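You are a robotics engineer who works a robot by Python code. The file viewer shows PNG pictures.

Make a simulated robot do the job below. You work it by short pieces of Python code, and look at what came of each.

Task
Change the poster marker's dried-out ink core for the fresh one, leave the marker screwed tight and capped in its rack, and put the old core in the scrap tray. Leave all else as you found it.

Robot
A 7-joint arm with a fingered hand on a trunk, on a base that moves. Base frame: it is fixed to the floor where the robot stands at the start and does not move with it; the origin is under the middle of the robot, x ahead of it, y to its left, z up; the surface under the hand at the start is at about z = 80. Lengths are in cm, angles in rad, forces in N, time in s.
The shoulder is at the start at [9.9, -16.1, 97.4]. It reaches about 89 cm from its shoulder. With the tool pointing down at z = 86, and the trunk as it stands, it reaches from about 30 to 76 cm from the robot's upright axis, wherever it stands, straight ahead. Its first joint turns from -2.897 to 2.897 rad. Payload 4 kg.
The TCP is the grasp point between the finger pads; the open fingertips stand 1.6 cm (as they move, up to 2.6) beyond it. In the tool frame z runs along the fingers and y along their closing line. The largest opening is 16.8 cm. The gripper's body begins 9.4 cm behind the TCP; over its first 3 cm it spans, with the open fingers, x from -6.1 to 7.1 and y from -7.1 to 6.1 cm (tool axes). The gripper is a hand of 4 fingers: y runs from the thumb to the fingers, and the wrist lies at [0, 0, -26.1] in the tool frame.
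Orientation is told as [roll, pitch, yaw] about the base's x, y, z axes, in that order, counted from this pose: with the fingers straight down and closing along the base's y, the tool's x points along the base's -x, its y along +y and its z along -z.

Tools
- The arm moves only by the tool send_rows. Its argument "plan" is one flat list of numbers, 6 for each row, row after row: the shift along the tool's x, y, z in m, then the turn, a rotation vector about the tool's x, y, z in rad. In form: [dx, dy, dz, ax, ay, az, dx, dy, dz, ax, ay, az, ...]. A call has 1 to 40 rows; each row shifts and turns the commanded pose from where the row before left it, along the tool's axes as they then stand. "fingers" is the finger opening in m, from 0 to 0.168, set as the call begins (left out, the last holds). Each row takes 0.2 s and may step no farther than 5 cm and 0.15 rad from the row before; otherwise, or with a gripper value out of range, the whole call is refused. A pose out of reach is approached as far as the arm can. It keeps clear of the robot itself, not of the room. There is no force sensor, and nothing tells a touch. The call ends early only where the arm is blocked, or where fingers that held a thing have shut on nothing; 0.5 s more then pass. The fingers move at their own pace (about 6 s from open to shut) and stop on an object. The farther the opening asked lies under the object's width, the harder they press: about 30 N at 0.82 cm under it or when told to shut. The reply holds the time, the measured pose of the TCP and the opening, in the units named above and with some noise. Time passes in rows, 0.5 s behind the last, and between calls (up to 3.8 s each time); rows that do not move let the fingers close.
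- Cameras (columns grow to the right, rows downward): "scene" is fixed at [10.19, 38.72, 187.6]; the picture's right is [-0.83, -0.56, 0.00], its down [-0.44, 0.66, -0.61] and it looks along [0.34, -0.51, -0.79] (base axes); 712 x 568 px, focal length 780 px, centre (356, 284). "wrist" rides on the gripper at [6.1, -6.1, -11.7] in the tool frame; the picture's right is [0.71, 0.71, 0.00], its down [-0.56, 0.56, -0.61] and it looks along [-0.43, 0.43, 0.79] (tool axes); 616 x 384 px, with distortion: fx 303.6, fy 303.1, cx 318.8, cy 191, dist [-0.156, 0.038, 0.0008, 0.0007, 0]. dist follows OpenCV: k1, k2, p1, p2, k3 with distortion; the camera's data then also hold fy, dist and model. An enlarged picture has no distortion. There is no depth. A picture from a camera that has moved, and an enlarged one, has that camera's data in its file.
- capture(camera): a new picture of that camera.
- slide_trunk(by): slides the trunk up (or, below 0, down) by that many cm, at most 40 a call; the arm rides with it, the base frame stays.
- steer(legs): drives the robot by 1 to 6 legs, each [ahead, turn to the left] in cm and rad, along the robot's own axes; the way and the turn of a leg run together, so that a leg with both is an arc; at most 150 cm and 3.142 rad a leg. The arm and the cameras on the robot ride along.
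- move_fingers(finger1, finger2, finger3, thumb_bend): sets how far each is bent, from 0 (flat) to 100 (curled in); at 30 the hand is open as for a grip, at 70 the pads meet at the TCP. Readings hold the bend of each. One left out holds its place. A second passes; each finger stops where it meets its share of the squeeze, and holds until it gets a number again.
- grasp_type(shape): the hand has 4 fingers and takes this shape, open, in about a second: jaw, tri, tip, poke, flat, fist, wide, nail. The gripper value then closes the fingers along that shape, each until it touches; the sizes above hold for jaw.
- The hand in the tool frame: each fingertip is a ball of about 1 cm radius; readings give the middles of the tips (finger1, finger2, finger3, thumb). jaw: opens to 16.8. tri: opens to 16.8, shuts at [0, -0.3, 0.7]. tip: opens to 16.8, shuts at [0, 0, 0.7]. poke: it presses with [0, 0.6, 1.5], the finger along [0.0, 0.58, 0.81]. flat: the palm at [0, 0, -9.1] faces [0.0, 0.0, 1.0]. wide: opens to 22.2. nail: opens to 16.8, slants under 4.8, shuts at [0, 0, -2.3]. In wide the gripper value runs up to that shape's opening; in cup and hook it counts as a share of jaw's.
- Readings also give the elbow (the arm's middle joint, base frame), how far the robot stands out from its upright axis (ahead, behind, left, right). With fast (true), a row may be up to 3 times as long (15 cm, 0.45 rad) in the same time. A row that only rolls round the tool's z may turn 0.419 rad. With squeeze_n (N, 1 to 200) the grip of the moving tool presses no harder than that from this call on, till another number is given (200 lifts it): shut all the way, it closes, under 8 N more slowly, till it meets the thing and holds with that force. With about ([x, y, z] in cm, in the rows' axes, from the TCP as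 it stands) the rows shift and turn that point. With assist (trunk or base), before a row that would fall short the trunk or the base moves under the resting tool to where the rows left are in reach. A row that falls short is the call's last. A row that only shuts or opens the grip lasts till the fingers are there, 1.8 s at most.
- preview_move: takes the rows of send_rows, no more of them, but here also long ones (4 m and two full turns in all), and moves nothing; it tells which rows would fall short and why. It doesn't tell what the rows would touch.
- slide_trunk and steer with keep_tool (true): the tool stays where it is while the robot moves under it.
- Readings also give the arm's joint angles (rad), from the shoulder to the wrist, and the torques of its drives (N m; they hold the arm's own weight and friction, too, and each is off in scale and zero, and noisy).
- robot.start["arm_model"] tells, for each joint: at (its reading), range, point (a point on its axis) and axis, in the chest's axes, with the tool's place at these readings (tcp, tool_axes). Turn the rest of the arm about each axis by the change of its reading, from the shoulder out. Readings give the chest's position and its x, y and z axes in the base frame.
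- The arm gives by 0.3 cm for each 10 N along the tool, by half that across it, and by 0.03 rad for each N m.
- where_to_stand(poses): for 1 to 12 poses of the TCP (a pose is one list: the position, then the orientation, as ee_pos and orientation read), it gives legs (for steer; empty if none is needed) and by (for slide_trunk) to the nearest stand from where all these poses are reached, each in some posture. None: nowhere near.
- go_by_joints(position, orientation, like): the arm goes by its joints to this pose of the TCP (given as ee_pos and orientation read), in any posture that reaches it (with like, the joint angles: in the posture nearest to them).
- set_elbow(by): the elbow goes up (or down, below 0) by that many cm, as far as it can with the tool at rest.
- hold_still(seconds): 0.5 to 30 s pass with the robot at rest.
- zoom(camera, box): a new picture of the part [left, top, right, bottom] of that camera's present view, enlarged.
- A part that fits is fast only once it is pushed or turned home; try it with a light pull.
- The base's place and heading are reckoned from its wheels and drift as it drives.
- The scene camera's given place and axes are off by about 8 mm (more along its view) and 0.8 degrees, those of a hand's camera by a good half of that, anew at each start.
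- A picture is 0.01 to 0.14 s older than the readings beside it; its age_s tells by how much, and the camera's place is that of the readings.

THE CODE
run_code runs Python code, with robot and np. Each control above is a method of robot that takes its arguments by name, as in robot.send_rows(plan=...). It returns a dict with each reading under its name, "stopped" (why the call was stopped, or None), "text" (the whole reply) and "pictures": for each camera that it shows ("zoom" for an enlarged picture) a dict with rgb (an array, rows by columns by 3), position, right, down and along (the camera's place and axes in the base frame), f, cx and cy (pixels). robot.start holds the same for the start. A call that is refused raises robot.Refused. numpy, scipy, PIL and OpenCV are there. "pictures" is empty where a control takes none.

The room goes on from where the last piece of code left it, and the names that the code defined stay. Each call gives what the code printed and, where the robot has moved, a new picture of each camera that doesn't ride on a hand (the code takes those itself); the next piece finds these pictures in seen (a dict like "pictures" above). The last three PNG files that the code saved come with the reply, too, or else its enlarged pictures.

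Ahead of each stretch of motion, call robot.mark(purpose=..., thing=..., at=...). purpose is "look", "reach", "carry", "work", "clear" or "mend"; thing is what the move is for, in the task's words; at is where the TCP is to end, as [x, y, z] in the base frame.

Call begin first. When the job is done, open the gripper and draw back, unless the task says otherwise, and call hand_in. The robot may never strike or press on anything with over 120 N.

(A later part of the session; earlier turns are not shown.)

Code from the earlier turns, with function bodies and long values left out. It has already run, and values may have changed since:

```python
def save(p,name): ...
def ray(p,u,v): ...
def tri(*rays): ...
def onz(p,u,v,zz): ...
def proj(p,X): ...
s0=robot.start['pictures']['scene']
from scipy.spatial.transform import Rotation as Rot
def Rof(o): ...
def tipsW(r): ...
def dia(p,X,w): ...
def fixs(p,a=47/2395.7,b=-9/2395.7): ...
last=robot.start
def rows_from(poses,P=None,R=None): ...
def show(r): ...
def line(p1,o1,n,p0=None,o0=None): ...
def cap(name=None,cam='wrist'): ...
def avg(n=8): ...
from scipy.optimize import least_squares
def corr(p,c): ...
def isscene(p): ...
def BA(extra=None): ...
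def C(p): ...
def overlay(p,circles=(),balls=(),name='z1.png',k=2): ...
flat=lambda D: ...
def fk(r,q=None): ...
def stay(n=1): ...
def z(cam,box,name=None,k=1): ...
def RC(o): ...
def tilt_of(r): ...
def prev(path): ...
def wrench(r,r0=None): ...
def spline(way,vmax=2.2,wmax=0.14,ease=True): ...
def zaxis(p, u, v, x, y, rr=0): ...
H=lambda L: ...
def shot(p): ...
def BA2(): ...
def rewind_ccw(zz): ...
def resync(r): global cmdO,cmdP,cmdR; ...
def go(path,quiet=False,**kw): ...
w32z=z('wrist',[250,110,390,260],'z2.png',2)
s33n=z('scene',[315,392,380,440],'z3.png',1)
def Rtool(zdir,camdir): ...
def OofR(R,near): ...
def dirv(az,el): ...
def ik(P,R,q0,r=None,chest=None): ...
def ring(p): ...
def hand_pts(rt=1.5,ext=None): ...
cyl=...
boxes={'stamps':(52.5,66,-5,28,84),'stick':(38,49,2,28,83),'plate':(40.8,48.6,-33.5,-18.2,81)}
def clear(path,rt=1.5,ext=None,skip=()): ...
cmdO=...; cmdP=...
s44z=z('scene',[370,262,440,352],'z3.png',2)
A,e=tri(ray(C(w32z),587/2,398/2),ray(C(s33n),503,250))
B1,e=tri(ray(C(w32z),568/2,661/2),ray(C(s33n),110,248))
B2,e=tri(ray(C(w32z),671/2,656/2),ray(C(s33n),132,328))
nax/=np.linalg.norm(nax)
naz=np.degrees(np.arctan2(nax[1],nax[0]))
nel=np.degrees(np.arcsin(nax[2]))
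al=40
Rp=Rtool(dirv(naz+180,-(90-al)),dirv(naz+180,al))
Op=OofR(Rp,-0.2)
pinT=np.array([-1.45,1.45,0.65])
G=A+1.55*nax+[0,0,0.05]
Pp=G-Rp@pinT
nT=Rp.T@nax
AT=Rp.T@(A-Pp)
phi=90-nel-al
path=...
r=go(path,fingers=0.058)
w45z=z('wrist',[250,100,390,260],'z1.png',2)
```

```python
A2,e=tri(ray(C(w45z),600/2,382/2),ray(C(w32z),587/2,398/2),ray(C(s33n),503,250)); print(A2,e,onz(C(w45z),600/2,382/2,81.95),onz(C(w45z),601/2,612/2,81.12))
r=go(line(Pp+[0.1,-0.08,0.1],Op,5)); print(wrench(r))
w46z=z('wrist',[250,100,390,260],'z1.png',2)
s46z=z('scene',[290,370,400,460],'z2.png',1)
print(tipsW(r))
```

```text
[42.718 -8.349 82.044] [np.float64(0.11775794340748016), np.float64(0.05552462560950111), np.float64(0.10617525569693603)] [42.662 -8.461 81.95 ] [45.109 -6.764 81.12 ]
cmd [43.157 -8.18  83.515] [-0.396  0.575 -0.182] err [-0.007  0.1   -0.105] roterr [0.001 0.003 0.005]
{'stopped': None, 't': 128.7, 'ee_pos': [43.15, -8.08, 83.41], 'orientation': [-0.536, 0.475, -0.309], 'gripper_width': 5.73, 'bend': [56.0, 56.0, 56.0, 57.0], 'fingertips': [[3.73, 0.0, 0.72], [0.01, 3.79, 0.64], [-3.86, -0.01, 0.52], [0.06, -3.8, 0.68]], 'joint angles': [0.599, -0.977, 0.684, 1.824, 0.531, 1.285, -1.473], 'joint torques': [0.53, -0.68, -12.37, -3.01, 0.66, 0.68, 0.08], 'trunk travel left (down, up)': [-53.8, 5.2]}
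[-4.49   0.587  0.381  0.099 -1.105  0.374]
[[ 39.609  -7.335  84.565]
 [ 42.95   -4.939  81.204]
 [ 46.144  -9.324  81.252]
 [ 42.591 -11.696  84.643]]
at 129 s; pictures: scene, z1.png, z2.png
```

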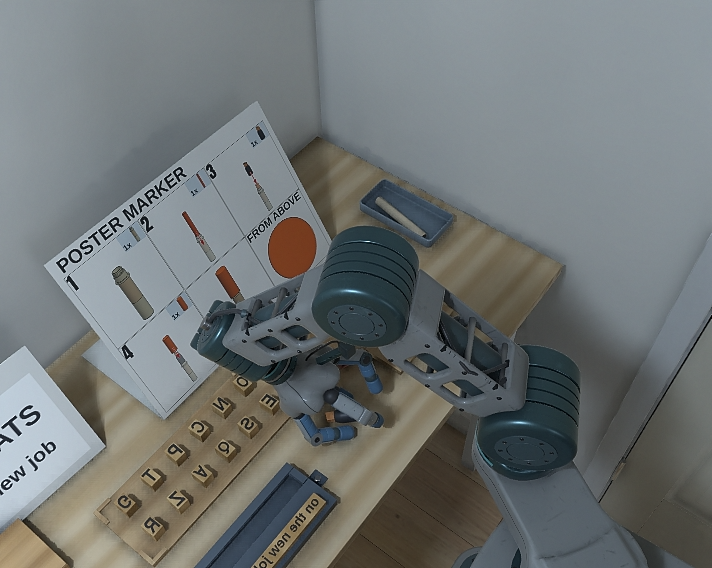

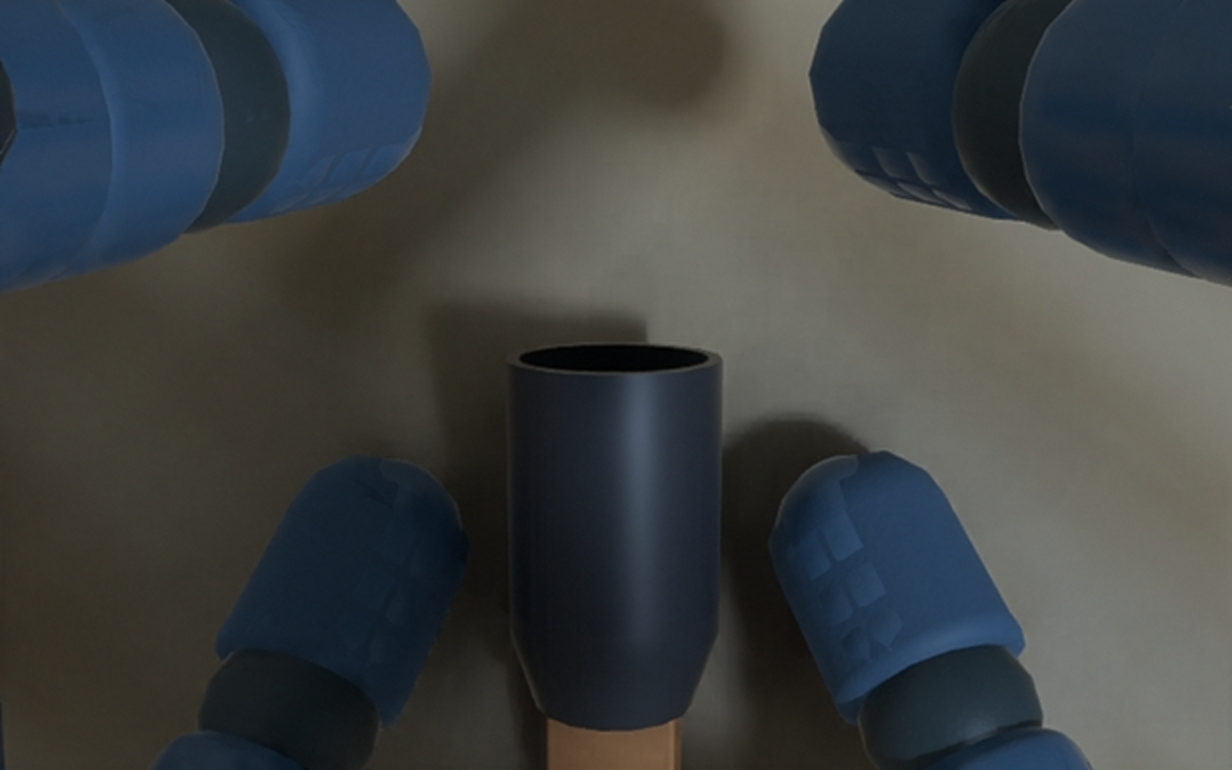

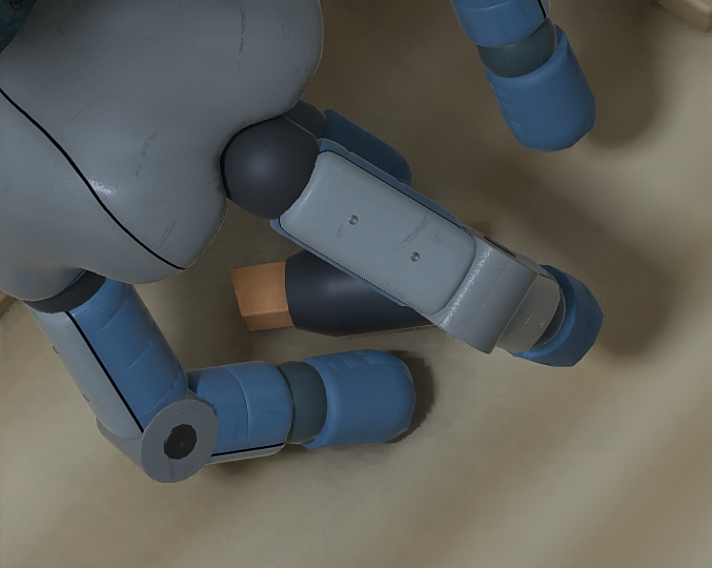

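```python
r=robot.move_fingers(finger2=64,finger3=64); last=r; print(r['text']); print(tipsW(r))
w47z=z('wrist',[250,100,390,260],'z1.png',2)
```

```text
t: 130.0
ee_pos: [43.15, -8.08, 83.42]
orientation: [-0.536, 0.475, -0.309]
gripper_width: 3.92
shape: fingers
bend: [56.0, 61.0, 60.0, 57.0]
fingertips: [[3.73, 0.0, 0.72], [-0.03, 2.8, 0.85], [-2.86, -0.08, 0.77], [0.06, -3.8, 0.68]]
joint angles: [0.599, -0.979, 0.684, 1.824, 0.531, 1.285, -1.473]
joint torques: [0.01, -0.29, -12.09, -3.33, 0.76, 0.78, 0.04]
elbow: [37.79, -2.37, 122.92]
trunk travel left (down, up): [-53.8, 5.2]
robot x, y, heading: [0.21, 0.23, 0.003]
stands out: [62.2, 25.5, 26.7, 26.7]
chest position: [-0.08, 0.03, 105.46]
chest axes: [[1.0, 0.0, -0.0001], [0.0, 1.0, 0.0], [0.0001, 0.0, 1.0]]
[[ 39.609  -7.335  84.575]
 [ 42.834  -5.908  81.485]
 [ 45.162  -9.207  81.56 ]
 [ 42.591 -11.696  84.653]]
at 130 s; pictures: scene, z1.png
```

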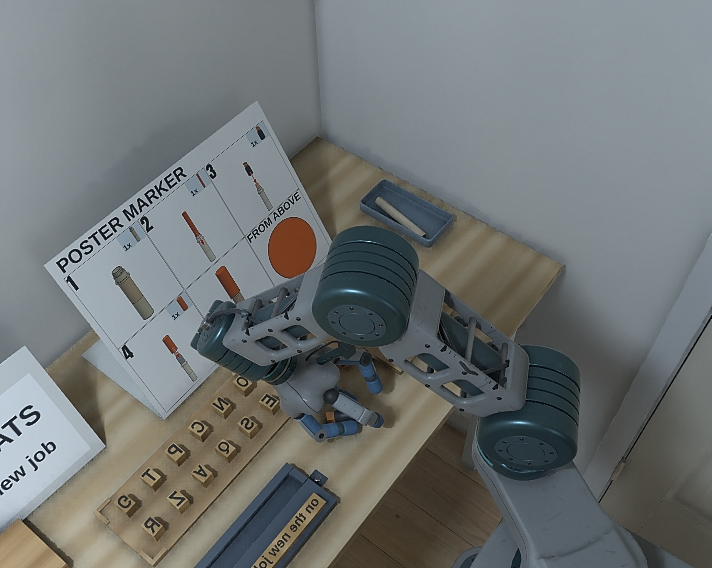

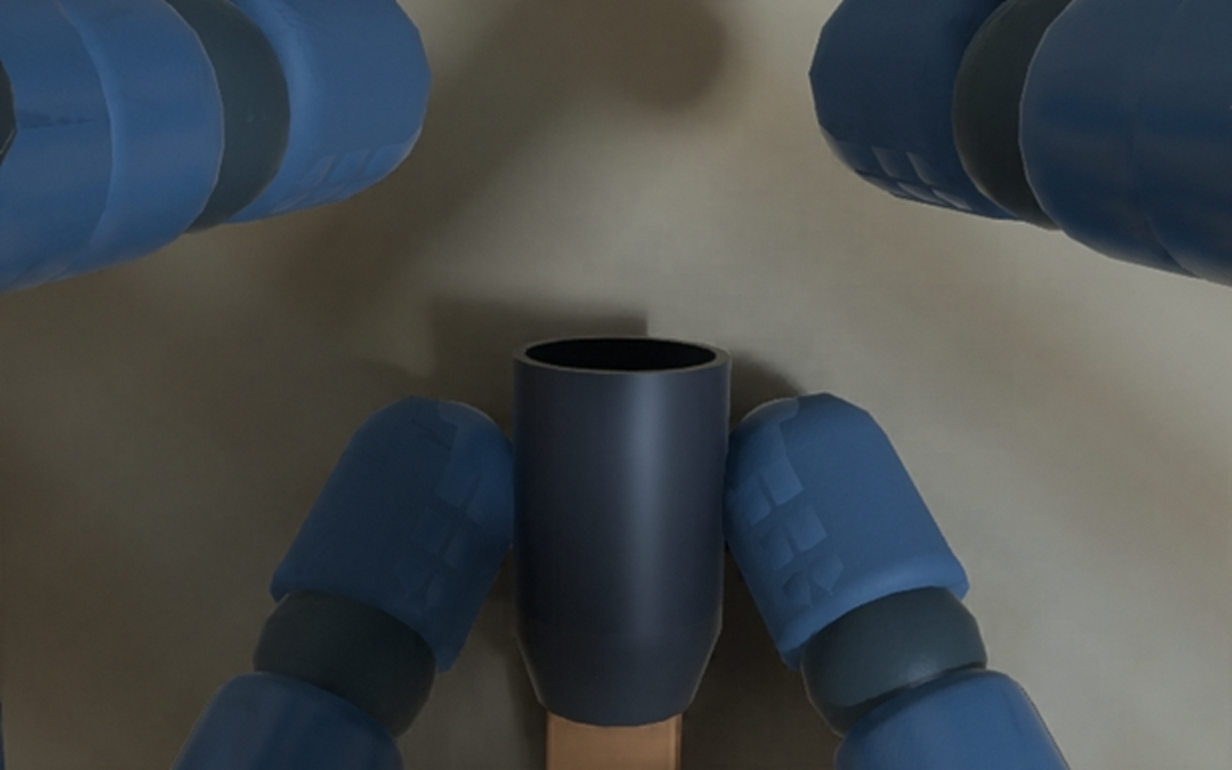

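```python
robot.mark(purpose='mend',thing="marker's nib section",at=[43.6,-22.8,91.8])
r=go(line(cmdP+[0,0,1.6],Op,3))
w48z=z('wrist',[250,100,390,260],'z1.png',2)
```

```text
cmd [43.157 -8.18  85.115] [-0.396  0.575 -0.182] err [-0.067  0.06  -0.075] roterr [0.002 0.003 0.004]
{'stopped': None, 't': 131.0, 'ee_pos': [43.09, -8.12, 85.04], 'orientation': [-0.534, 0.475, -0.309], 'gripper_width': 3.92, 'bend': [56.0, 62.0, 61.0, 57.0], 'fingertips': [[3.73, 0.0, 0.72], [0.02, 2.45, 0.81], [-2.84, 0.09, 0.78], [0.06, -3.8, 0.68]], 'joint angles': [0.592, -0.976, 0.646, 1.829, 0.581, 1.314, -1.524], 'joint torques': [0.31, -0.41, -12.13, -3.15, 0.88, 0.73, 0.0], 'trunk travel left (down, up)': [-53.8, 5.2]}
at 131 s; pictures: scene, z1.png
```

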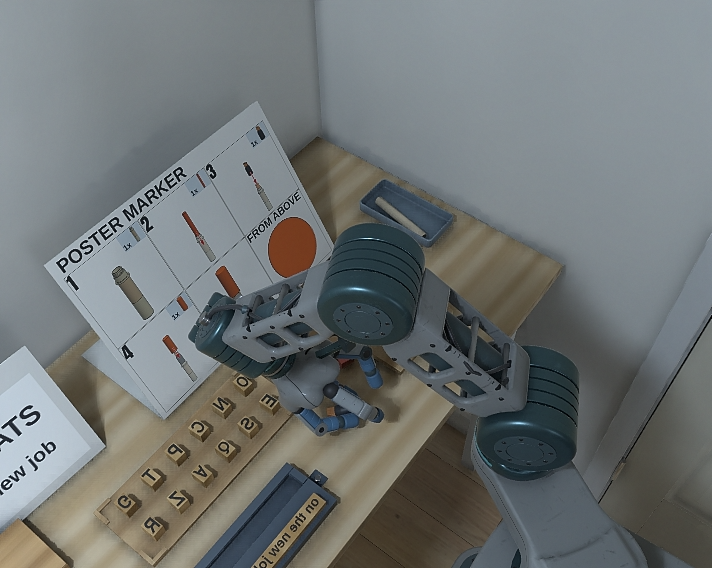

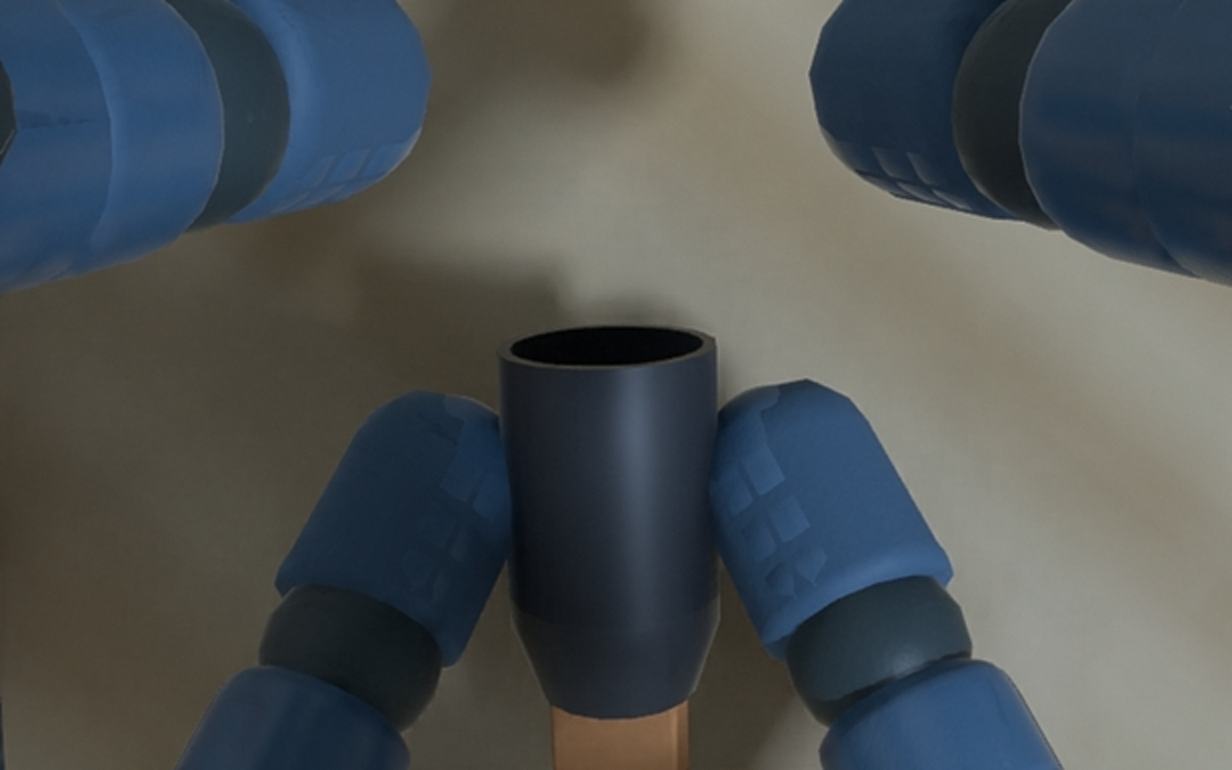

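```python
w49z=z('wrist',[250,100,390,260],'z1.png',2)
def fitcyl(views,A0,n0,rad=1.22,wpos=0.0):
    # views: (pic, rim points of open end, silhouette points)
    e1=np.cross(n0,[0.3,0.5,0.8]);e1/=np.linalg.norm(e1);e2=np.cross(n0,e1)
    def un(x): n=n0+x[3]*e1+x[4]*e2; return x[:3],n/np.linalg.norm(n)
    th=np.linspace(0,2*np.pi,1441)
    def f(x):
        a,n=un(x);o=[];u=np.cross(n,e2);u/=np.linalg.norm(u);v=np.cross(n,u)
        for p,rim,sil in views:
            q=C(p);uv=proj(q,a+rad*(np.outer(np.cos(th),u)+np.outer(np.sin(th),v)));sc=((a-q['position'])@q['along'])/q['f']
            for pt in rim:
                i=np.argmin(np.linalg.norm(uv[:-1]-pt,axis=1));t=uv[i+1]-uv[i];t/=np.linalg.norm(t);d=np.array(pt)-uv[i];o.append((d[0]*t[1]-d[1]*t[0])*sc)
            for pt in sil:
                oo,d=ray(q,*pt);m=np.cross(d,n);o.append(abs((a-oo)@m)/np.linalg.norm(m)-rad)
        return np.r_[o,wpos*(a-A0)]
    s=least_squares(f,np.r_[A0,0,0],diff_step=None); return (*un(s.x),np.abs(s.fun).max())
a,n,e=fitcyl([(w46z,H([(508,360),(723,359),(615,342),(615,376),(550,372),(680,372),(550,346),(680,346)]),H([(508,380),(510,630),(723,380),(719,630)]))],A,nax,rad=1.23); print(a,n,e,nax)
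a,n,e=fitcyl([(w48z,H([(499,351),(717,342),(607,323),(610,369),(545,367),(675,362),(545,329),(670,326)]),H([(500,370),(513,610),(717,370),(720,600)]))],A+[0,0,1.6],nax,rad=1.23); print(a,n,e)
Rm=Rof(last['orientation']); nT=Rm.T@n; AT=Rm.T@(a-last['ee_pos']); print(nT,AT)
```

```text
[42.726 -8.373 81.269] [ 0.8    0.548 -0.244] 0.008575946234659737 [ 0.792  0.546 -0.273]
[42.742 -8.523 83.094] [ 0.765  0.566 -0.307] 0.007451256714585895
[-0.635  0.674 -0.377] [-0.704  0.508  1.821]
at 131 s; pictures: z1.png
```

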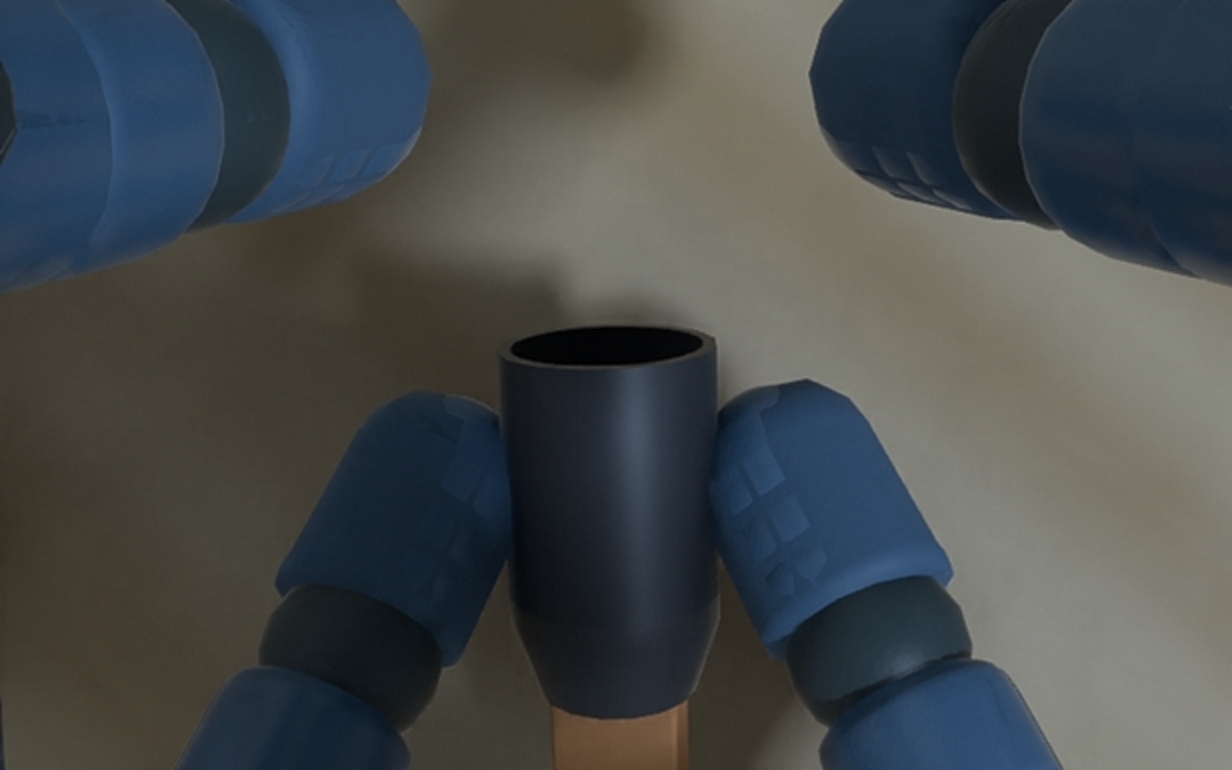

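```python
a,n,e=fitcyl([(w48z,H([(499,351),(717,342),(607,323),(610,369),(545,367),(675,362),(545,329),(670,326)]),H([(500,370),(513,610),(717,370),(720,600)]))],A+[0,0,1.6],nax,rad=1.18)
nT=Rm.T@n; AT=Rm.T@(a-last['ee_pos']); print(nT,AT)
def upright(R,nT):
    n=R@nT; ax=np.cross(n,[0,0,1]); s=np.linalg.norm(ax); return Rot.from_rotvec(ax/s*np.arctan2(s,n[2])).as_matrix()@R
Rq=upright(Rtool(dirv(18,-(90-phi)),[0,0,-1]),nT); Oq=OofR(Rq,-0.3); Pq=np.array([44.97,-22.3,95.3])-Rq@AT; print(Pq,Oq)
path=spline([([42.8,-8.8,90],Op*0.85+Oq*0.15),([41.8,-15,99],Op*0.42+Oq*0.58),(Pq+[-0.6,1,4.7],Op*0.05+Oq*0.95),(Pq+[0,0,2],Oq),(Pq,Oq)],vmax=1.8,wmax=0.11)
print(len(path),clear(path,3.8)); prev(path)
r=go(path); rfree=r
w50z=z('wrist',[250,100,390,260],'z1.png',2)
s50z=z('scene',[365,255,445,345],'z2.png',2)
```

```text
[-0.635  0.674 -0.377] [-0.438  0.249  1.277]
[ 43.63  -22.597  95.336] [ 0.379 -1.122 -0.489]
21 {'marker': 0.4, 'cap': 10.7, 'sock1': 6.6, 'sock2': 7.3, 'eraser': 4.7, 'stamps': 3.3, 'stick': 3.5, 'plate': 7.8, 'wall': 16.0, 'table': 2.9, 'sheet': 12.3}
every row is in reach
fingertips at the last pose, as now bent (base frame): [[42.4, -20.1, 92.6], [44.4, -20.5, 96.7], [45.7, -24.0, 96.8], [44.1, -25.2, 92.5]]
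cmd [ 43.63  -22.597  95.336] [ 0.379 -1.122 -0.489] err [0.    0.117 0.124] roterr [ 0.002  0.001 -0.   ]
{'stopped': None, 't': 135.6, 'ee_pos': [43.63, -22.48, 95.46], 'orientation': [1.061, -0.686, -0.904], 'gripper_width': 3.92, 'bend': [56.0, 62.0, 61.0, 57.0], 'fingertips': [[3.73, 0.0, 0.72], [0.02, 2.45, 0.81], [-2.84, 0.09, 0.78], [0.06, -3.8, 0.68]], 'joint angles': [2.009, -1.15, 0.445, 2.374, -1.072, -0.211, -1.871], 'joint torques': [0.17, -0.28, -9.96, -2.88, -1.99, -0.56, 0.06], 'trunk travel left (down, up)': [-53.8, 5.2]}
at 136 s; pictures: scene, z1.png, z2.png
```

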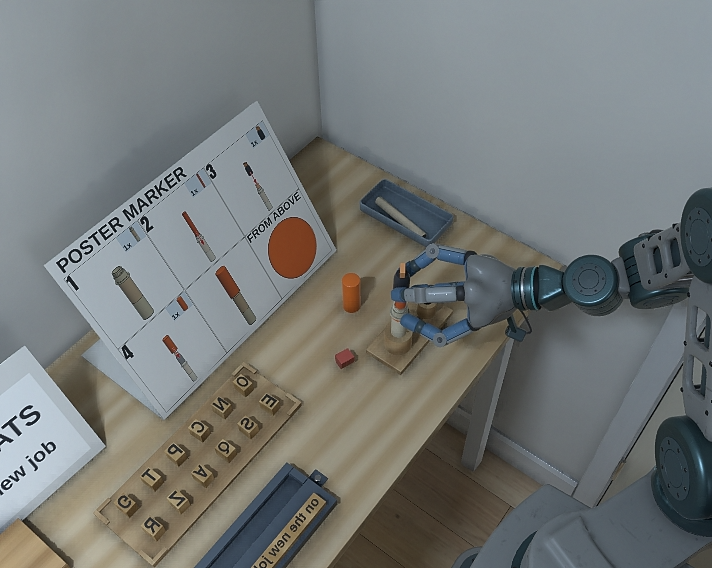

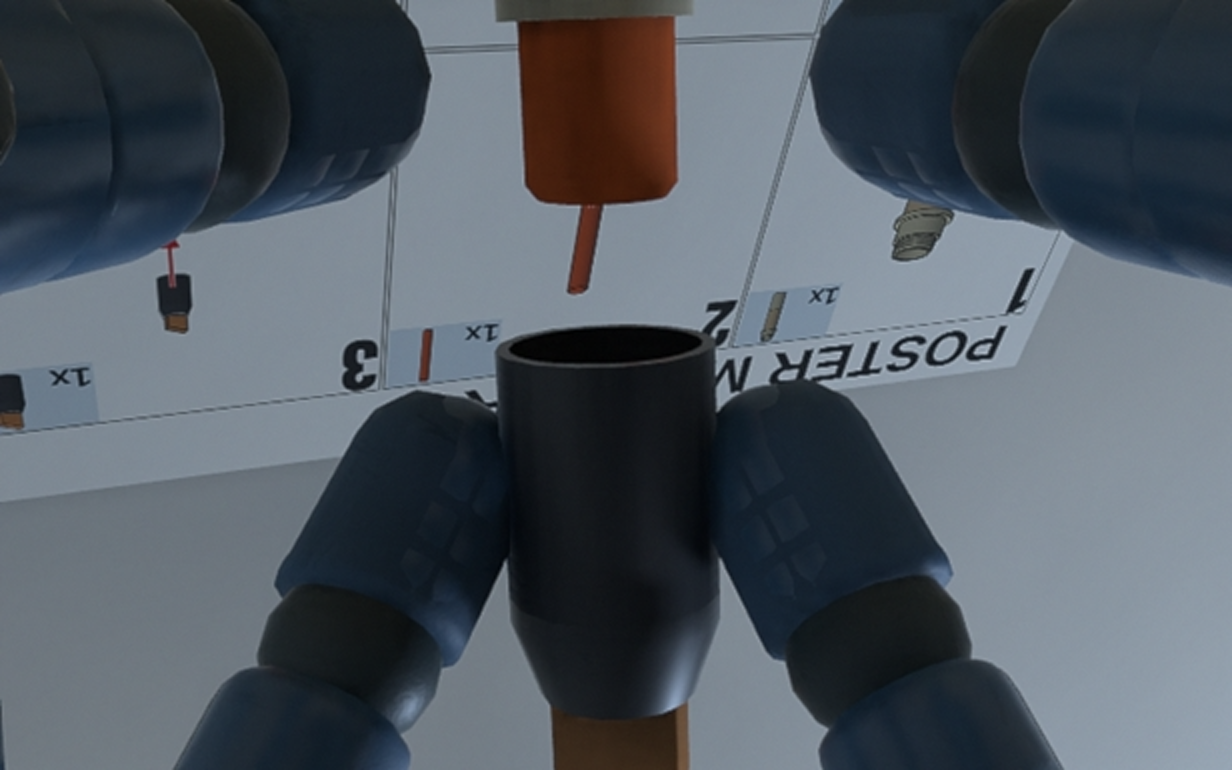

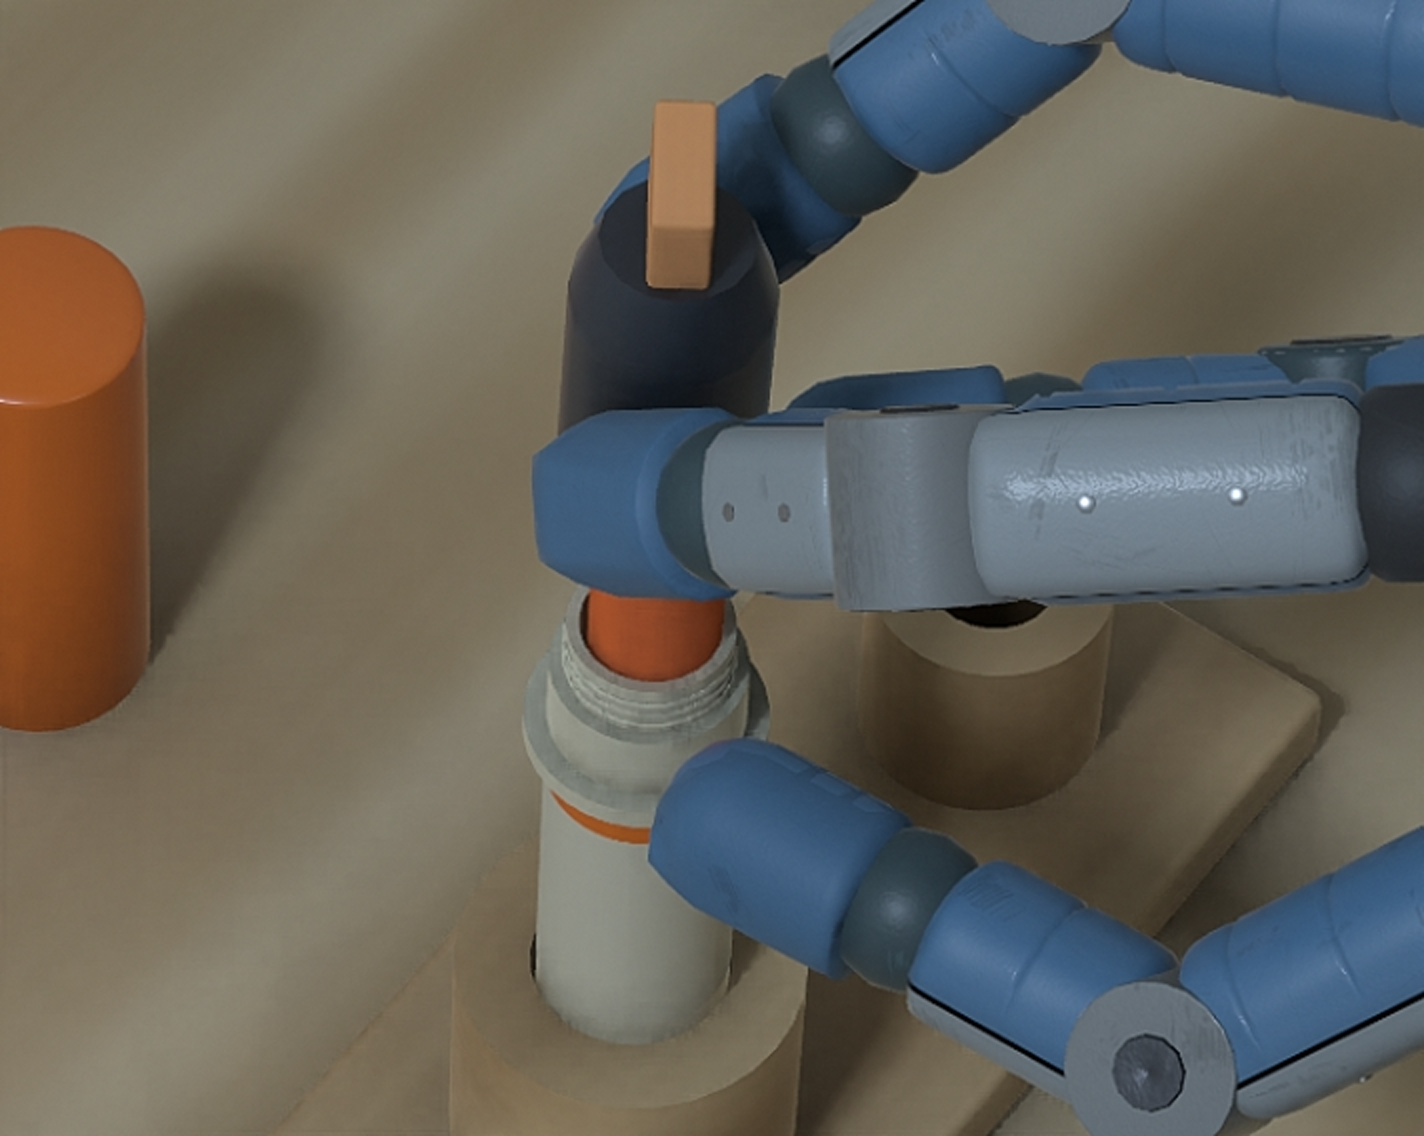

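```python
a,n,e=fitcyl([(w50z,H([(496,350),(715,341),(605,322),(608,368),(545,366),(675,360),(545,328),(670,325)]),H([(497,370),(511,610),(715,370),(719,600)])),(s50z,[],H([(567,300),(559,425),(779,305),(770,410)]))],np.array([45,-22.3,95.4]),np.array([0,0,1.]),rad=1.19); print(a,n,e)
ct,e=tri(ray(C(w50z),602/2,197/2),ray(C(s44z),660/2,445/2)); print(ct,e)
nk,e=tri(ray(C(w50z),595/2,17/2),ray(C(s50z),651/2,623/2)); print(nk,e)
```

```text
[ 44.928 -22.22   95.429] [-0.008  0.002  1.   ] 0.019101643236910437
[ 44.886 -22.215  93.849] [np.float64(0.004274585632148055), np.float64(0.004274585632131279)]
[ 44.933 -22.212  92.033] [np.float64(0.006678555075293788), np.float64(0.006678555075303687)]
at 136 s; pictures: none, as the robot has not moved
```

```python
r=go(line(cmdP+[0,0.03,-3.05],cmdO,8)); rfree=r
w51z=z('wrist',[270,125,370,215],'z1.png',2)
s51z=z('scene',[375,270,425,335],'z2.png',2)
```

```text
cmd [ 43.63  -22.567  92.286] [ 0.379 -1.122 -0.489] err [ 0.03  -0.093  0.024] roterr [ 0.002  0.001 -0.   ]
{'stopped': None, 't': 137.6, 'ee_pos': [43.66, -22.66, 92.31], 'orientation': [1.061, -0.686, -0.904], 'gripper_width': 3.92, 'bend': [56.0, 62.0, 61.0, 57.0], 'fingertips': [[3.73, 0.0, 0.72], [0.02, 2.45, 0.81], [-2.84, 0.09, 0.78], [0.06, -3.8, 0.68]], 'joint angles': [2.016, -1.154, 0.579, 2.356, -1.098, -0.262, -1.977], 'joint torques': [0.3, -0.37, -10.39, -2.53, -2.23, -0.58, -0.01], 'trunk travel left (down, up)': [-53.8, 5.2]}
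at 138 s; pictures: scene, z1.png, z2.png
```

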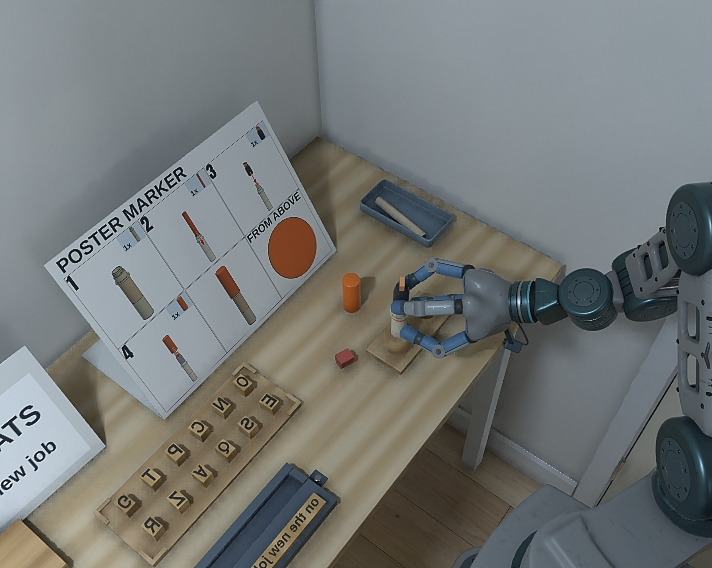

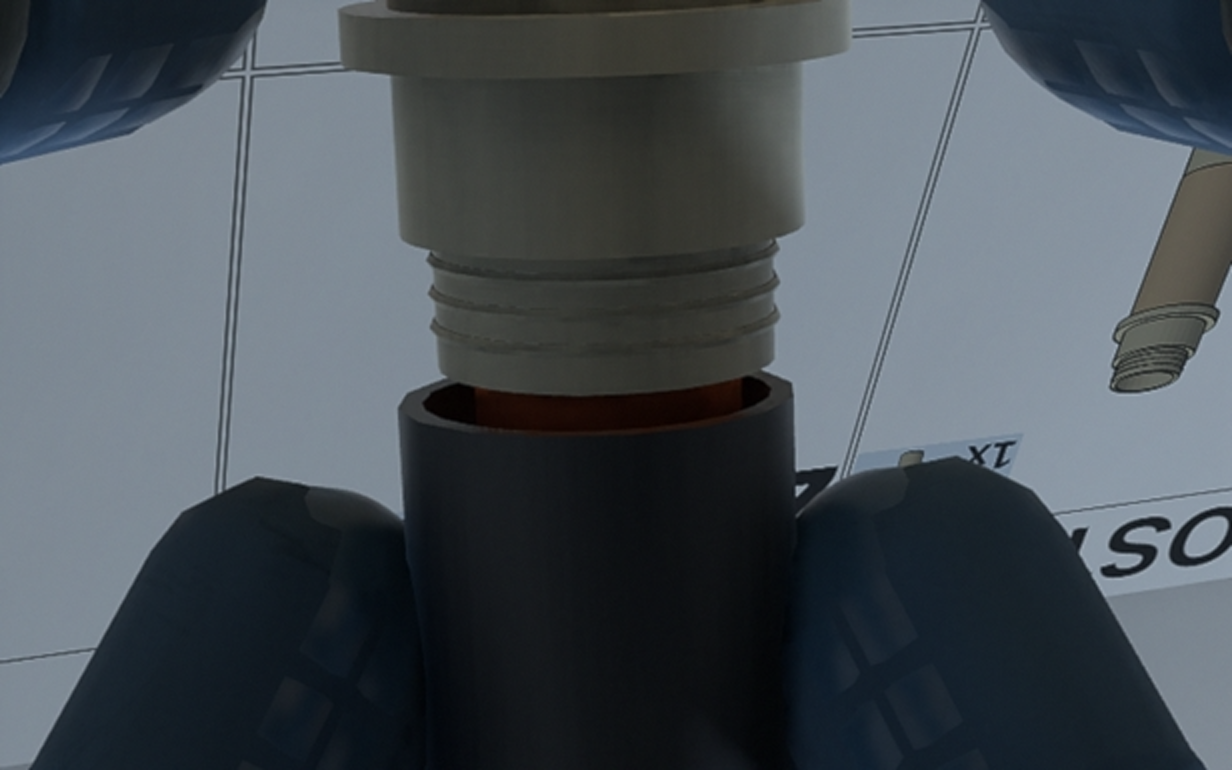

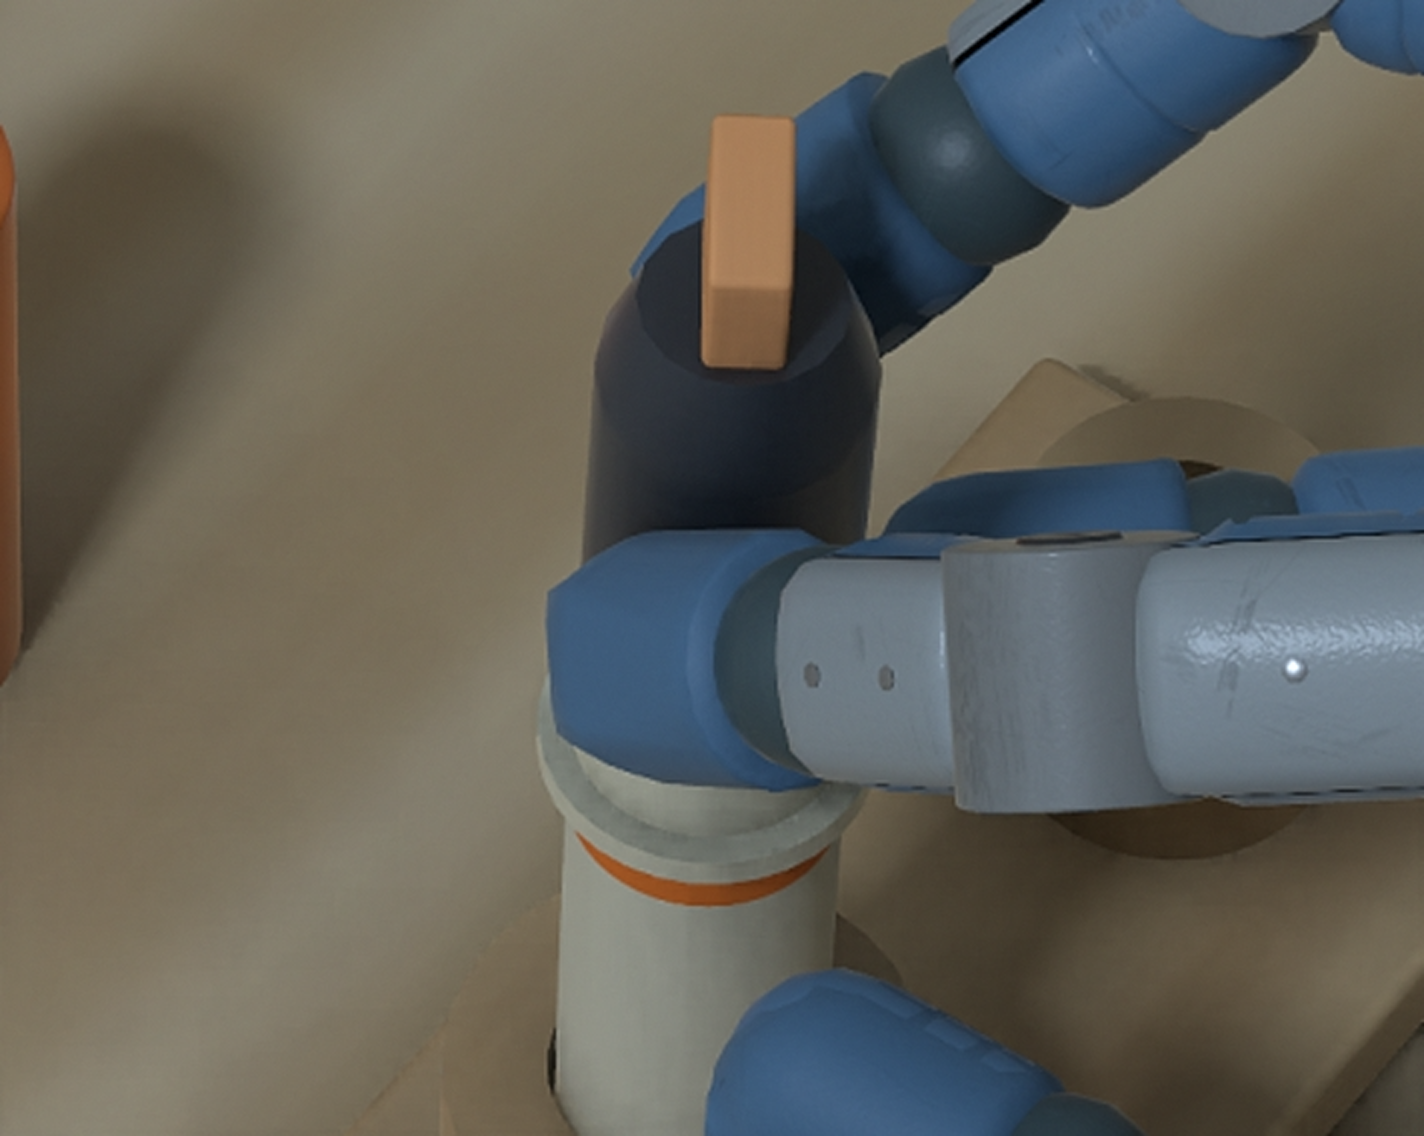

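```python
r=go(line(cmdP+[-0.01,0.07,-0.42],cmdO,3)); print(wrench(r))
w52z=z('wrist',[270,125,370,215],'z1.png',2)
```

```text
cmd [ 43.62  -22.497  91.866] [ 0.379 -1.122 -0.489] err [ 0.04  -0.003 -0.026] roterr [0.002 0.001 0.001]
{'stopped': None, 't': 138.5, 'ee_pos': [43.66, -22.5, 91.84], 'orientation': [1.061, -0.686, -0.903], 'gripper_width': 3.92, 'bend': [56.0, 62.0, 61.0, 57.0], 'fingertips': [[3.73, 0.0, 0.72], [0.02, 2.45, 0.81], [-2.84, 0.09, 0.78], [0.06, -3.8, 0.68]], 'joint angles': [2.018, -1.155, 0.595, 2.356, -1.101, -0.269, -1.991], 'joint torques': [0.29, -0.2, -10.67, -2.52, -2.16, -0.48, 0.02], 'trunk travel left (down, up)': [-53.8, 5.2]}
[ 0.18  -0.825  0.5    0.049  0.253  0.235]
at 138 s; pictures: scene, z1.png
```

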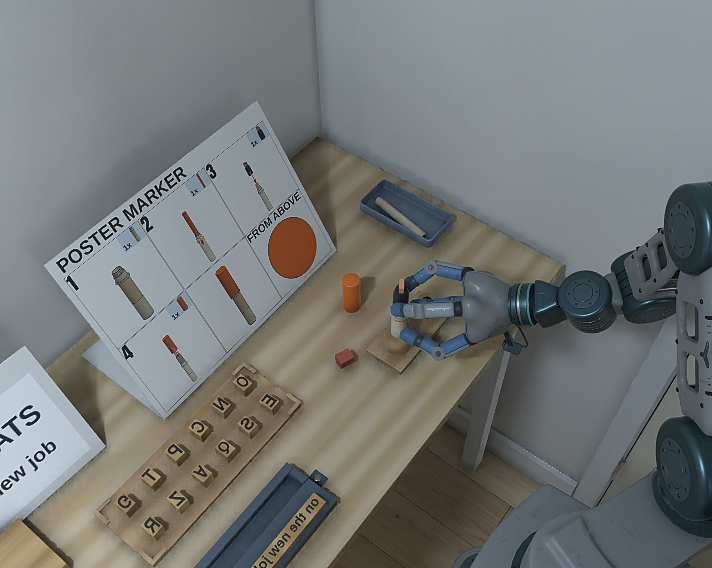

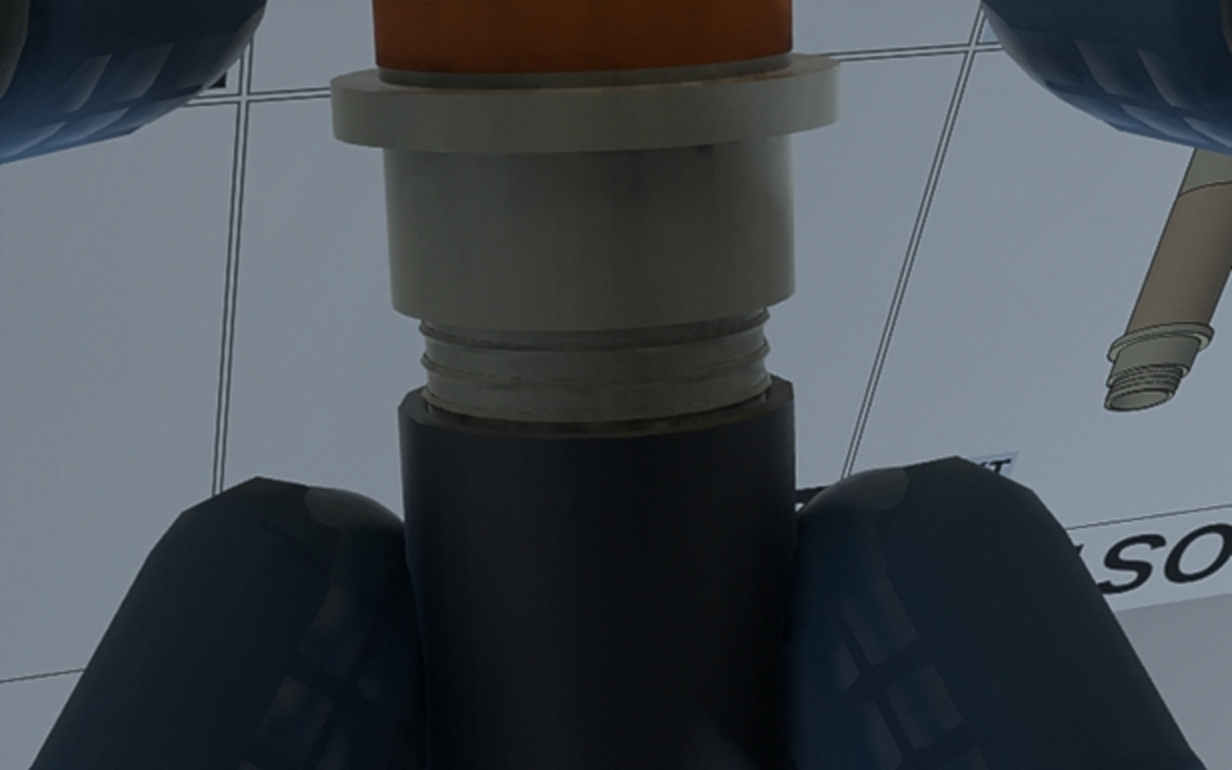

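```python
robot.mark(purpose='mend',thing="marker's nib section",at=[44.95,-22.25,93.6])
r=robot.move_fingers(finger1=53,finger2=53,finger3=53,thumb_bend=53); last=r; print(r['bend'],r['fingertips'])
w53z=z('wrist',[270,125,370,215],'z1.png',1)
O1=np.array([0,0,-0.47])
path=spline([([44.2,-22.45,93.6],Oq*0.6+O1*0.4),([44.75,-22.3,94.2],Oq*0.2+O1*0.8+[0,0,0.12]),([44.95,-22.25,93.9],[0,0,0.3]),([44.95,-22.25,93.65],[0,0,0.85])],wmax=0.125)
cyl['marker']=(44.95,-22.25,1.25,97.1)
print(len(path),clear(path,4.5)); prev(path)
```

```text
[53.0, 59.0, 57.0, 53.0] [[4.56, 0.03, 0.7], [0.02, 3.36, 0.59], [-3.66, -0.01, 0.68], [0.0, -4.47, 0.74]]
20 {'marker': 0.8, 'cap': 7.5, 'sock1': 3.3, 'sock2': 4.2, 'eraser': 9.7, 'stamps': 15.6, 'stick': 21.2, 'plate': 6.8, 'wall': 16.4, 'table': 7.7, 'sheet': 17.0}
every row is in reach
fingertips at the last pose, as now bent (base frame): [[42.0, -25.6, 92.9], [42.4, -20.0, 93.0], [47.4, -19.5, 92.9], [48.3, -25.2, 92.9]]
at 140 s; pictures: scene, z1.png
```

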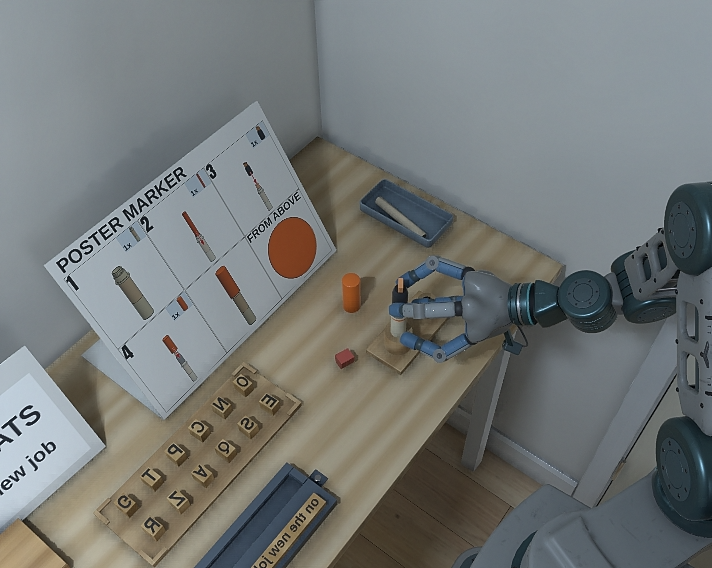

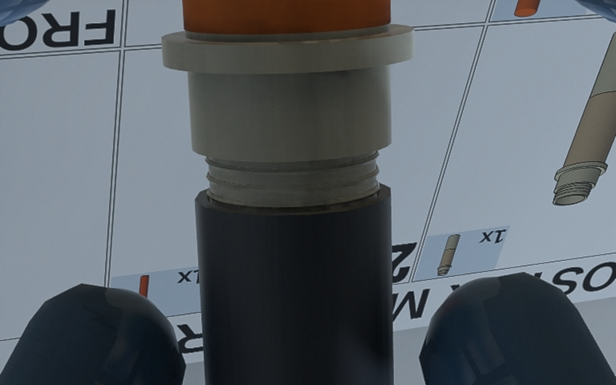

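```python
path=stay(1)+spline([([44.2,-22.45,93.6],Oq*0.6+O1*0.4),([44.75,-22.3,94.2],Oq*0.2+O1*0.8+[0,0,0.12]),([44.95,-22.25,93.9],[0,0,0.3]),([44.95,-22.28,93.65],[0,0,0.85])],wmax=0.115)
r=go(path,fingers=0.076); rfree=r
w54z=z('wrist',[260,100,380,260],'z1.png',1)
s54z=z('scene',[375,275,425,335],'z2.png',1)
```

```text
cmd [ 44.95 -22.28  93.65] [0.   0.   0.85] err [0.02 0.03 0.16] roterr [-0.002  0.003  0.001]
{'stopped': None, 't': 144.8, 'ee_pos': [44.97, -22.25, 93.81], 'orientation': [0.001, 0.003, 0.851], 'gripper_width': 7.43, 'bend': [52.0, 52.0, 52.0, 52.0], 'fingertips': [[4.7, -0.04, 0.69], [-0.07, 4.66, 0.65], [-4.65, 0.0, 0.69], [-0.04, -4.73, 0.63]], 'joint angles': [1.337, -1.171, 0.202, 1.869, 0.005, 1.07, -2.595], 'joint torques': [0.47, -0.7, -10.14, -5.88, 0.21, 0.0, 0.02], 'trunk travel left (down, up)': [-53.8, 5.2]}
at 145 s; pictures: scene, z1.png, z2.png
```

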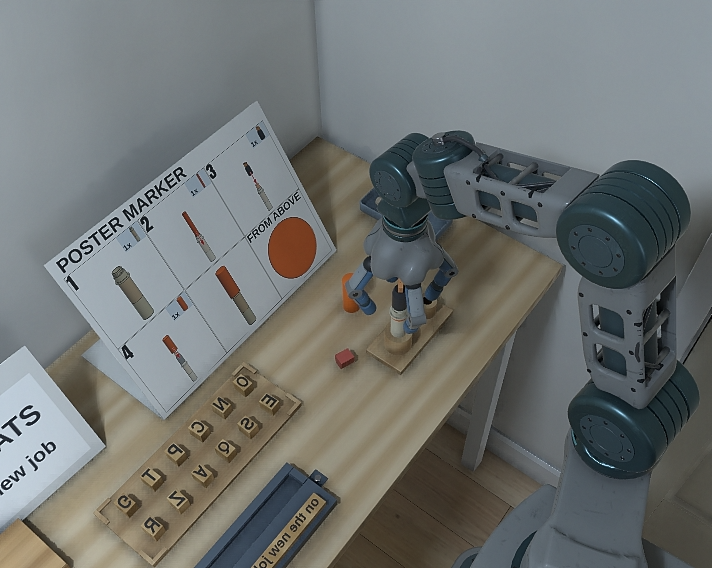

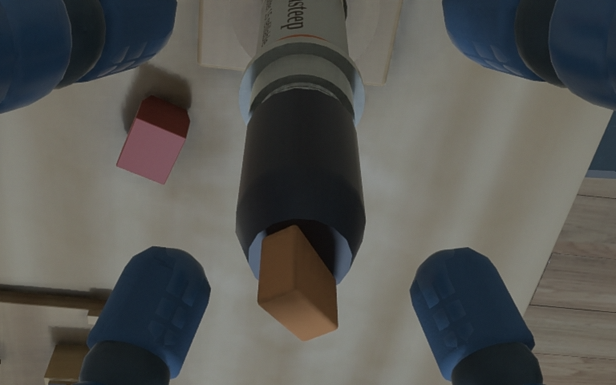

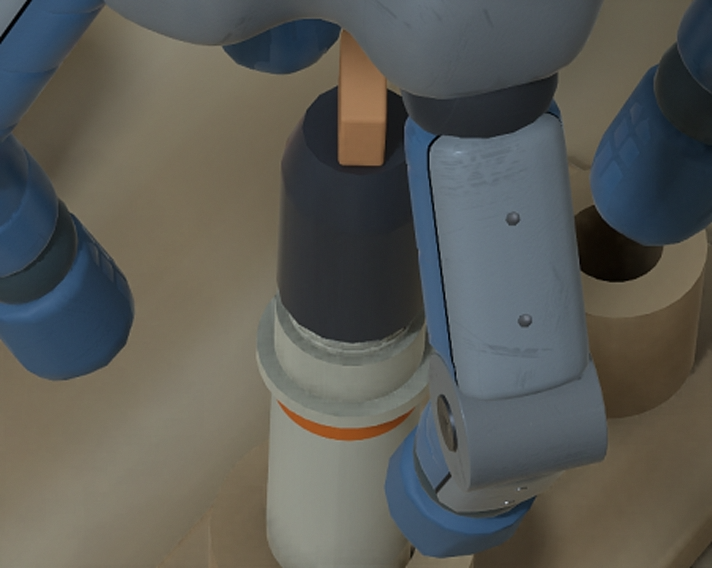

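```python
robot.mark(purpose='work',thing="marker's nib section",at=[45.0,-22.7,93.3])
r=go(line([45.0,-22.28,93.55],[0,0,0.85],1)+[(np.array([45.0,-22.28,93.55]),np.array([0,0,0.85]))],fingers=0.0,squeeze_n=30)
if r['gripper_width']>2.2: r=go(stay(1),fingers=0.0)
w55z=z('wrist',[280,100,360,170],'z1.png')
path=line([45.0,-22.3,93.25],[0,0,0.85],1); path+=line([45.0,-22.78,93.2],[0.035,0,0.3],4,*path[-1]); path+=line([45.0,-22.8,93.13],[0.036,0,-1.83],8,*path[-1])
r=go(path); print(wrench(r))
w56z=z('wrist',[280,100,360,170],'z2.png')
s56z=z('scene',[375,275,425,335],'z3.png')
```

```text
cmd [ 45.   -22.28  93.55] [0.   0.   0.85] err [-0.01  0.02  0.06] roterr [-0.003  0.001  0.   ]
{'stopped': None, 't': 145.6, 'ee_pos': [44.99, -22.26, 93.61], 'orientation': [-0.001, 0.003, 0.85], 'gripper_width': 5.27, 'bend': [57.0, 56.0, 57.0, 58.0], 'fingertips': [[3.77, 0.05, 0.71], [0.04, 3.79, 0.61], [-3.65, -0.03, 0.66], [0.0, -3.51, 0.72]], 'joint angles': [1.337, -1.169, 0.206, 1.869, 0.005, 1.066, -2.595], 'joint torques': [0.07, -0.41, -10.17, -5.9, 0.18, -0.05, 0.03], 'trunk travel left (down, up)': [-53.8, 5.2]}
cmd [ 45.   -22.28  93.55] [0.   0.   0.85] err [-0.02  0.02  0.06] roterr [-0.003  0.001  0.   ]
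{'stopped': None, 't': 146.4, 'ee_pos': [44.98, -22.26, 93.61], 'orientation': [-0.001, 0.003, 0.85], 'gripper_width': 2.46, 'bend': [63.0, 62.0, 64.0, 65.0], 'fingertips': [[2.48, -0.03, 0.77], [0.01, 2.73, 0.71], [-2.18, -0.08, 0.71], [0.0, -1.96, 0.71]], 'joint angles': [1.337, -1.169, 0.206, 1.869, 0.007, 1.066, -2.595], 'joint torques': [0.08, -0.31, -9.87, -5.97, 0.13, -0.02, 0.03], 'trunk travel left (down, up)': [-53.8, 5.2]}
cmd [ 45.   -22.8   93.13] [ 0.036  0.    -1.83 ] err [-0.12  0.24  0.24] roterr [-0.003 -0.005 -0.   ]
{'stopped': None, 't': 149.7, 'ee_pos': [44.88, -22.56, 93.37], 'orientation': [-0.004, 0.033, -1.83], 'gripper_width': 1.71, 'bend': [66.0, 64.0, 67.0, 67.0], 'fingertips': [[1.87, 0.03, 0.64], [0.0, 2.19, 0.6], [-1.61, 0.0, 0.56], [0.08, -1.23, 0.5]], 'joint angles': [1.192, -0.934, 0.141, 1.965, -0.068, 1.038, 0.059], 'joint torques': [0.66, 0.38, -7.34, -5.02, 0.71, -0.5, 0.05], 'trunk travel left (down, up)': [-53.8, 5.2]}
[ 4.08  -3.357 -6.617  0.183  0.68  -0.008]
at 150 s; pictures: scene, z1.png, z2.png, z3.png
```

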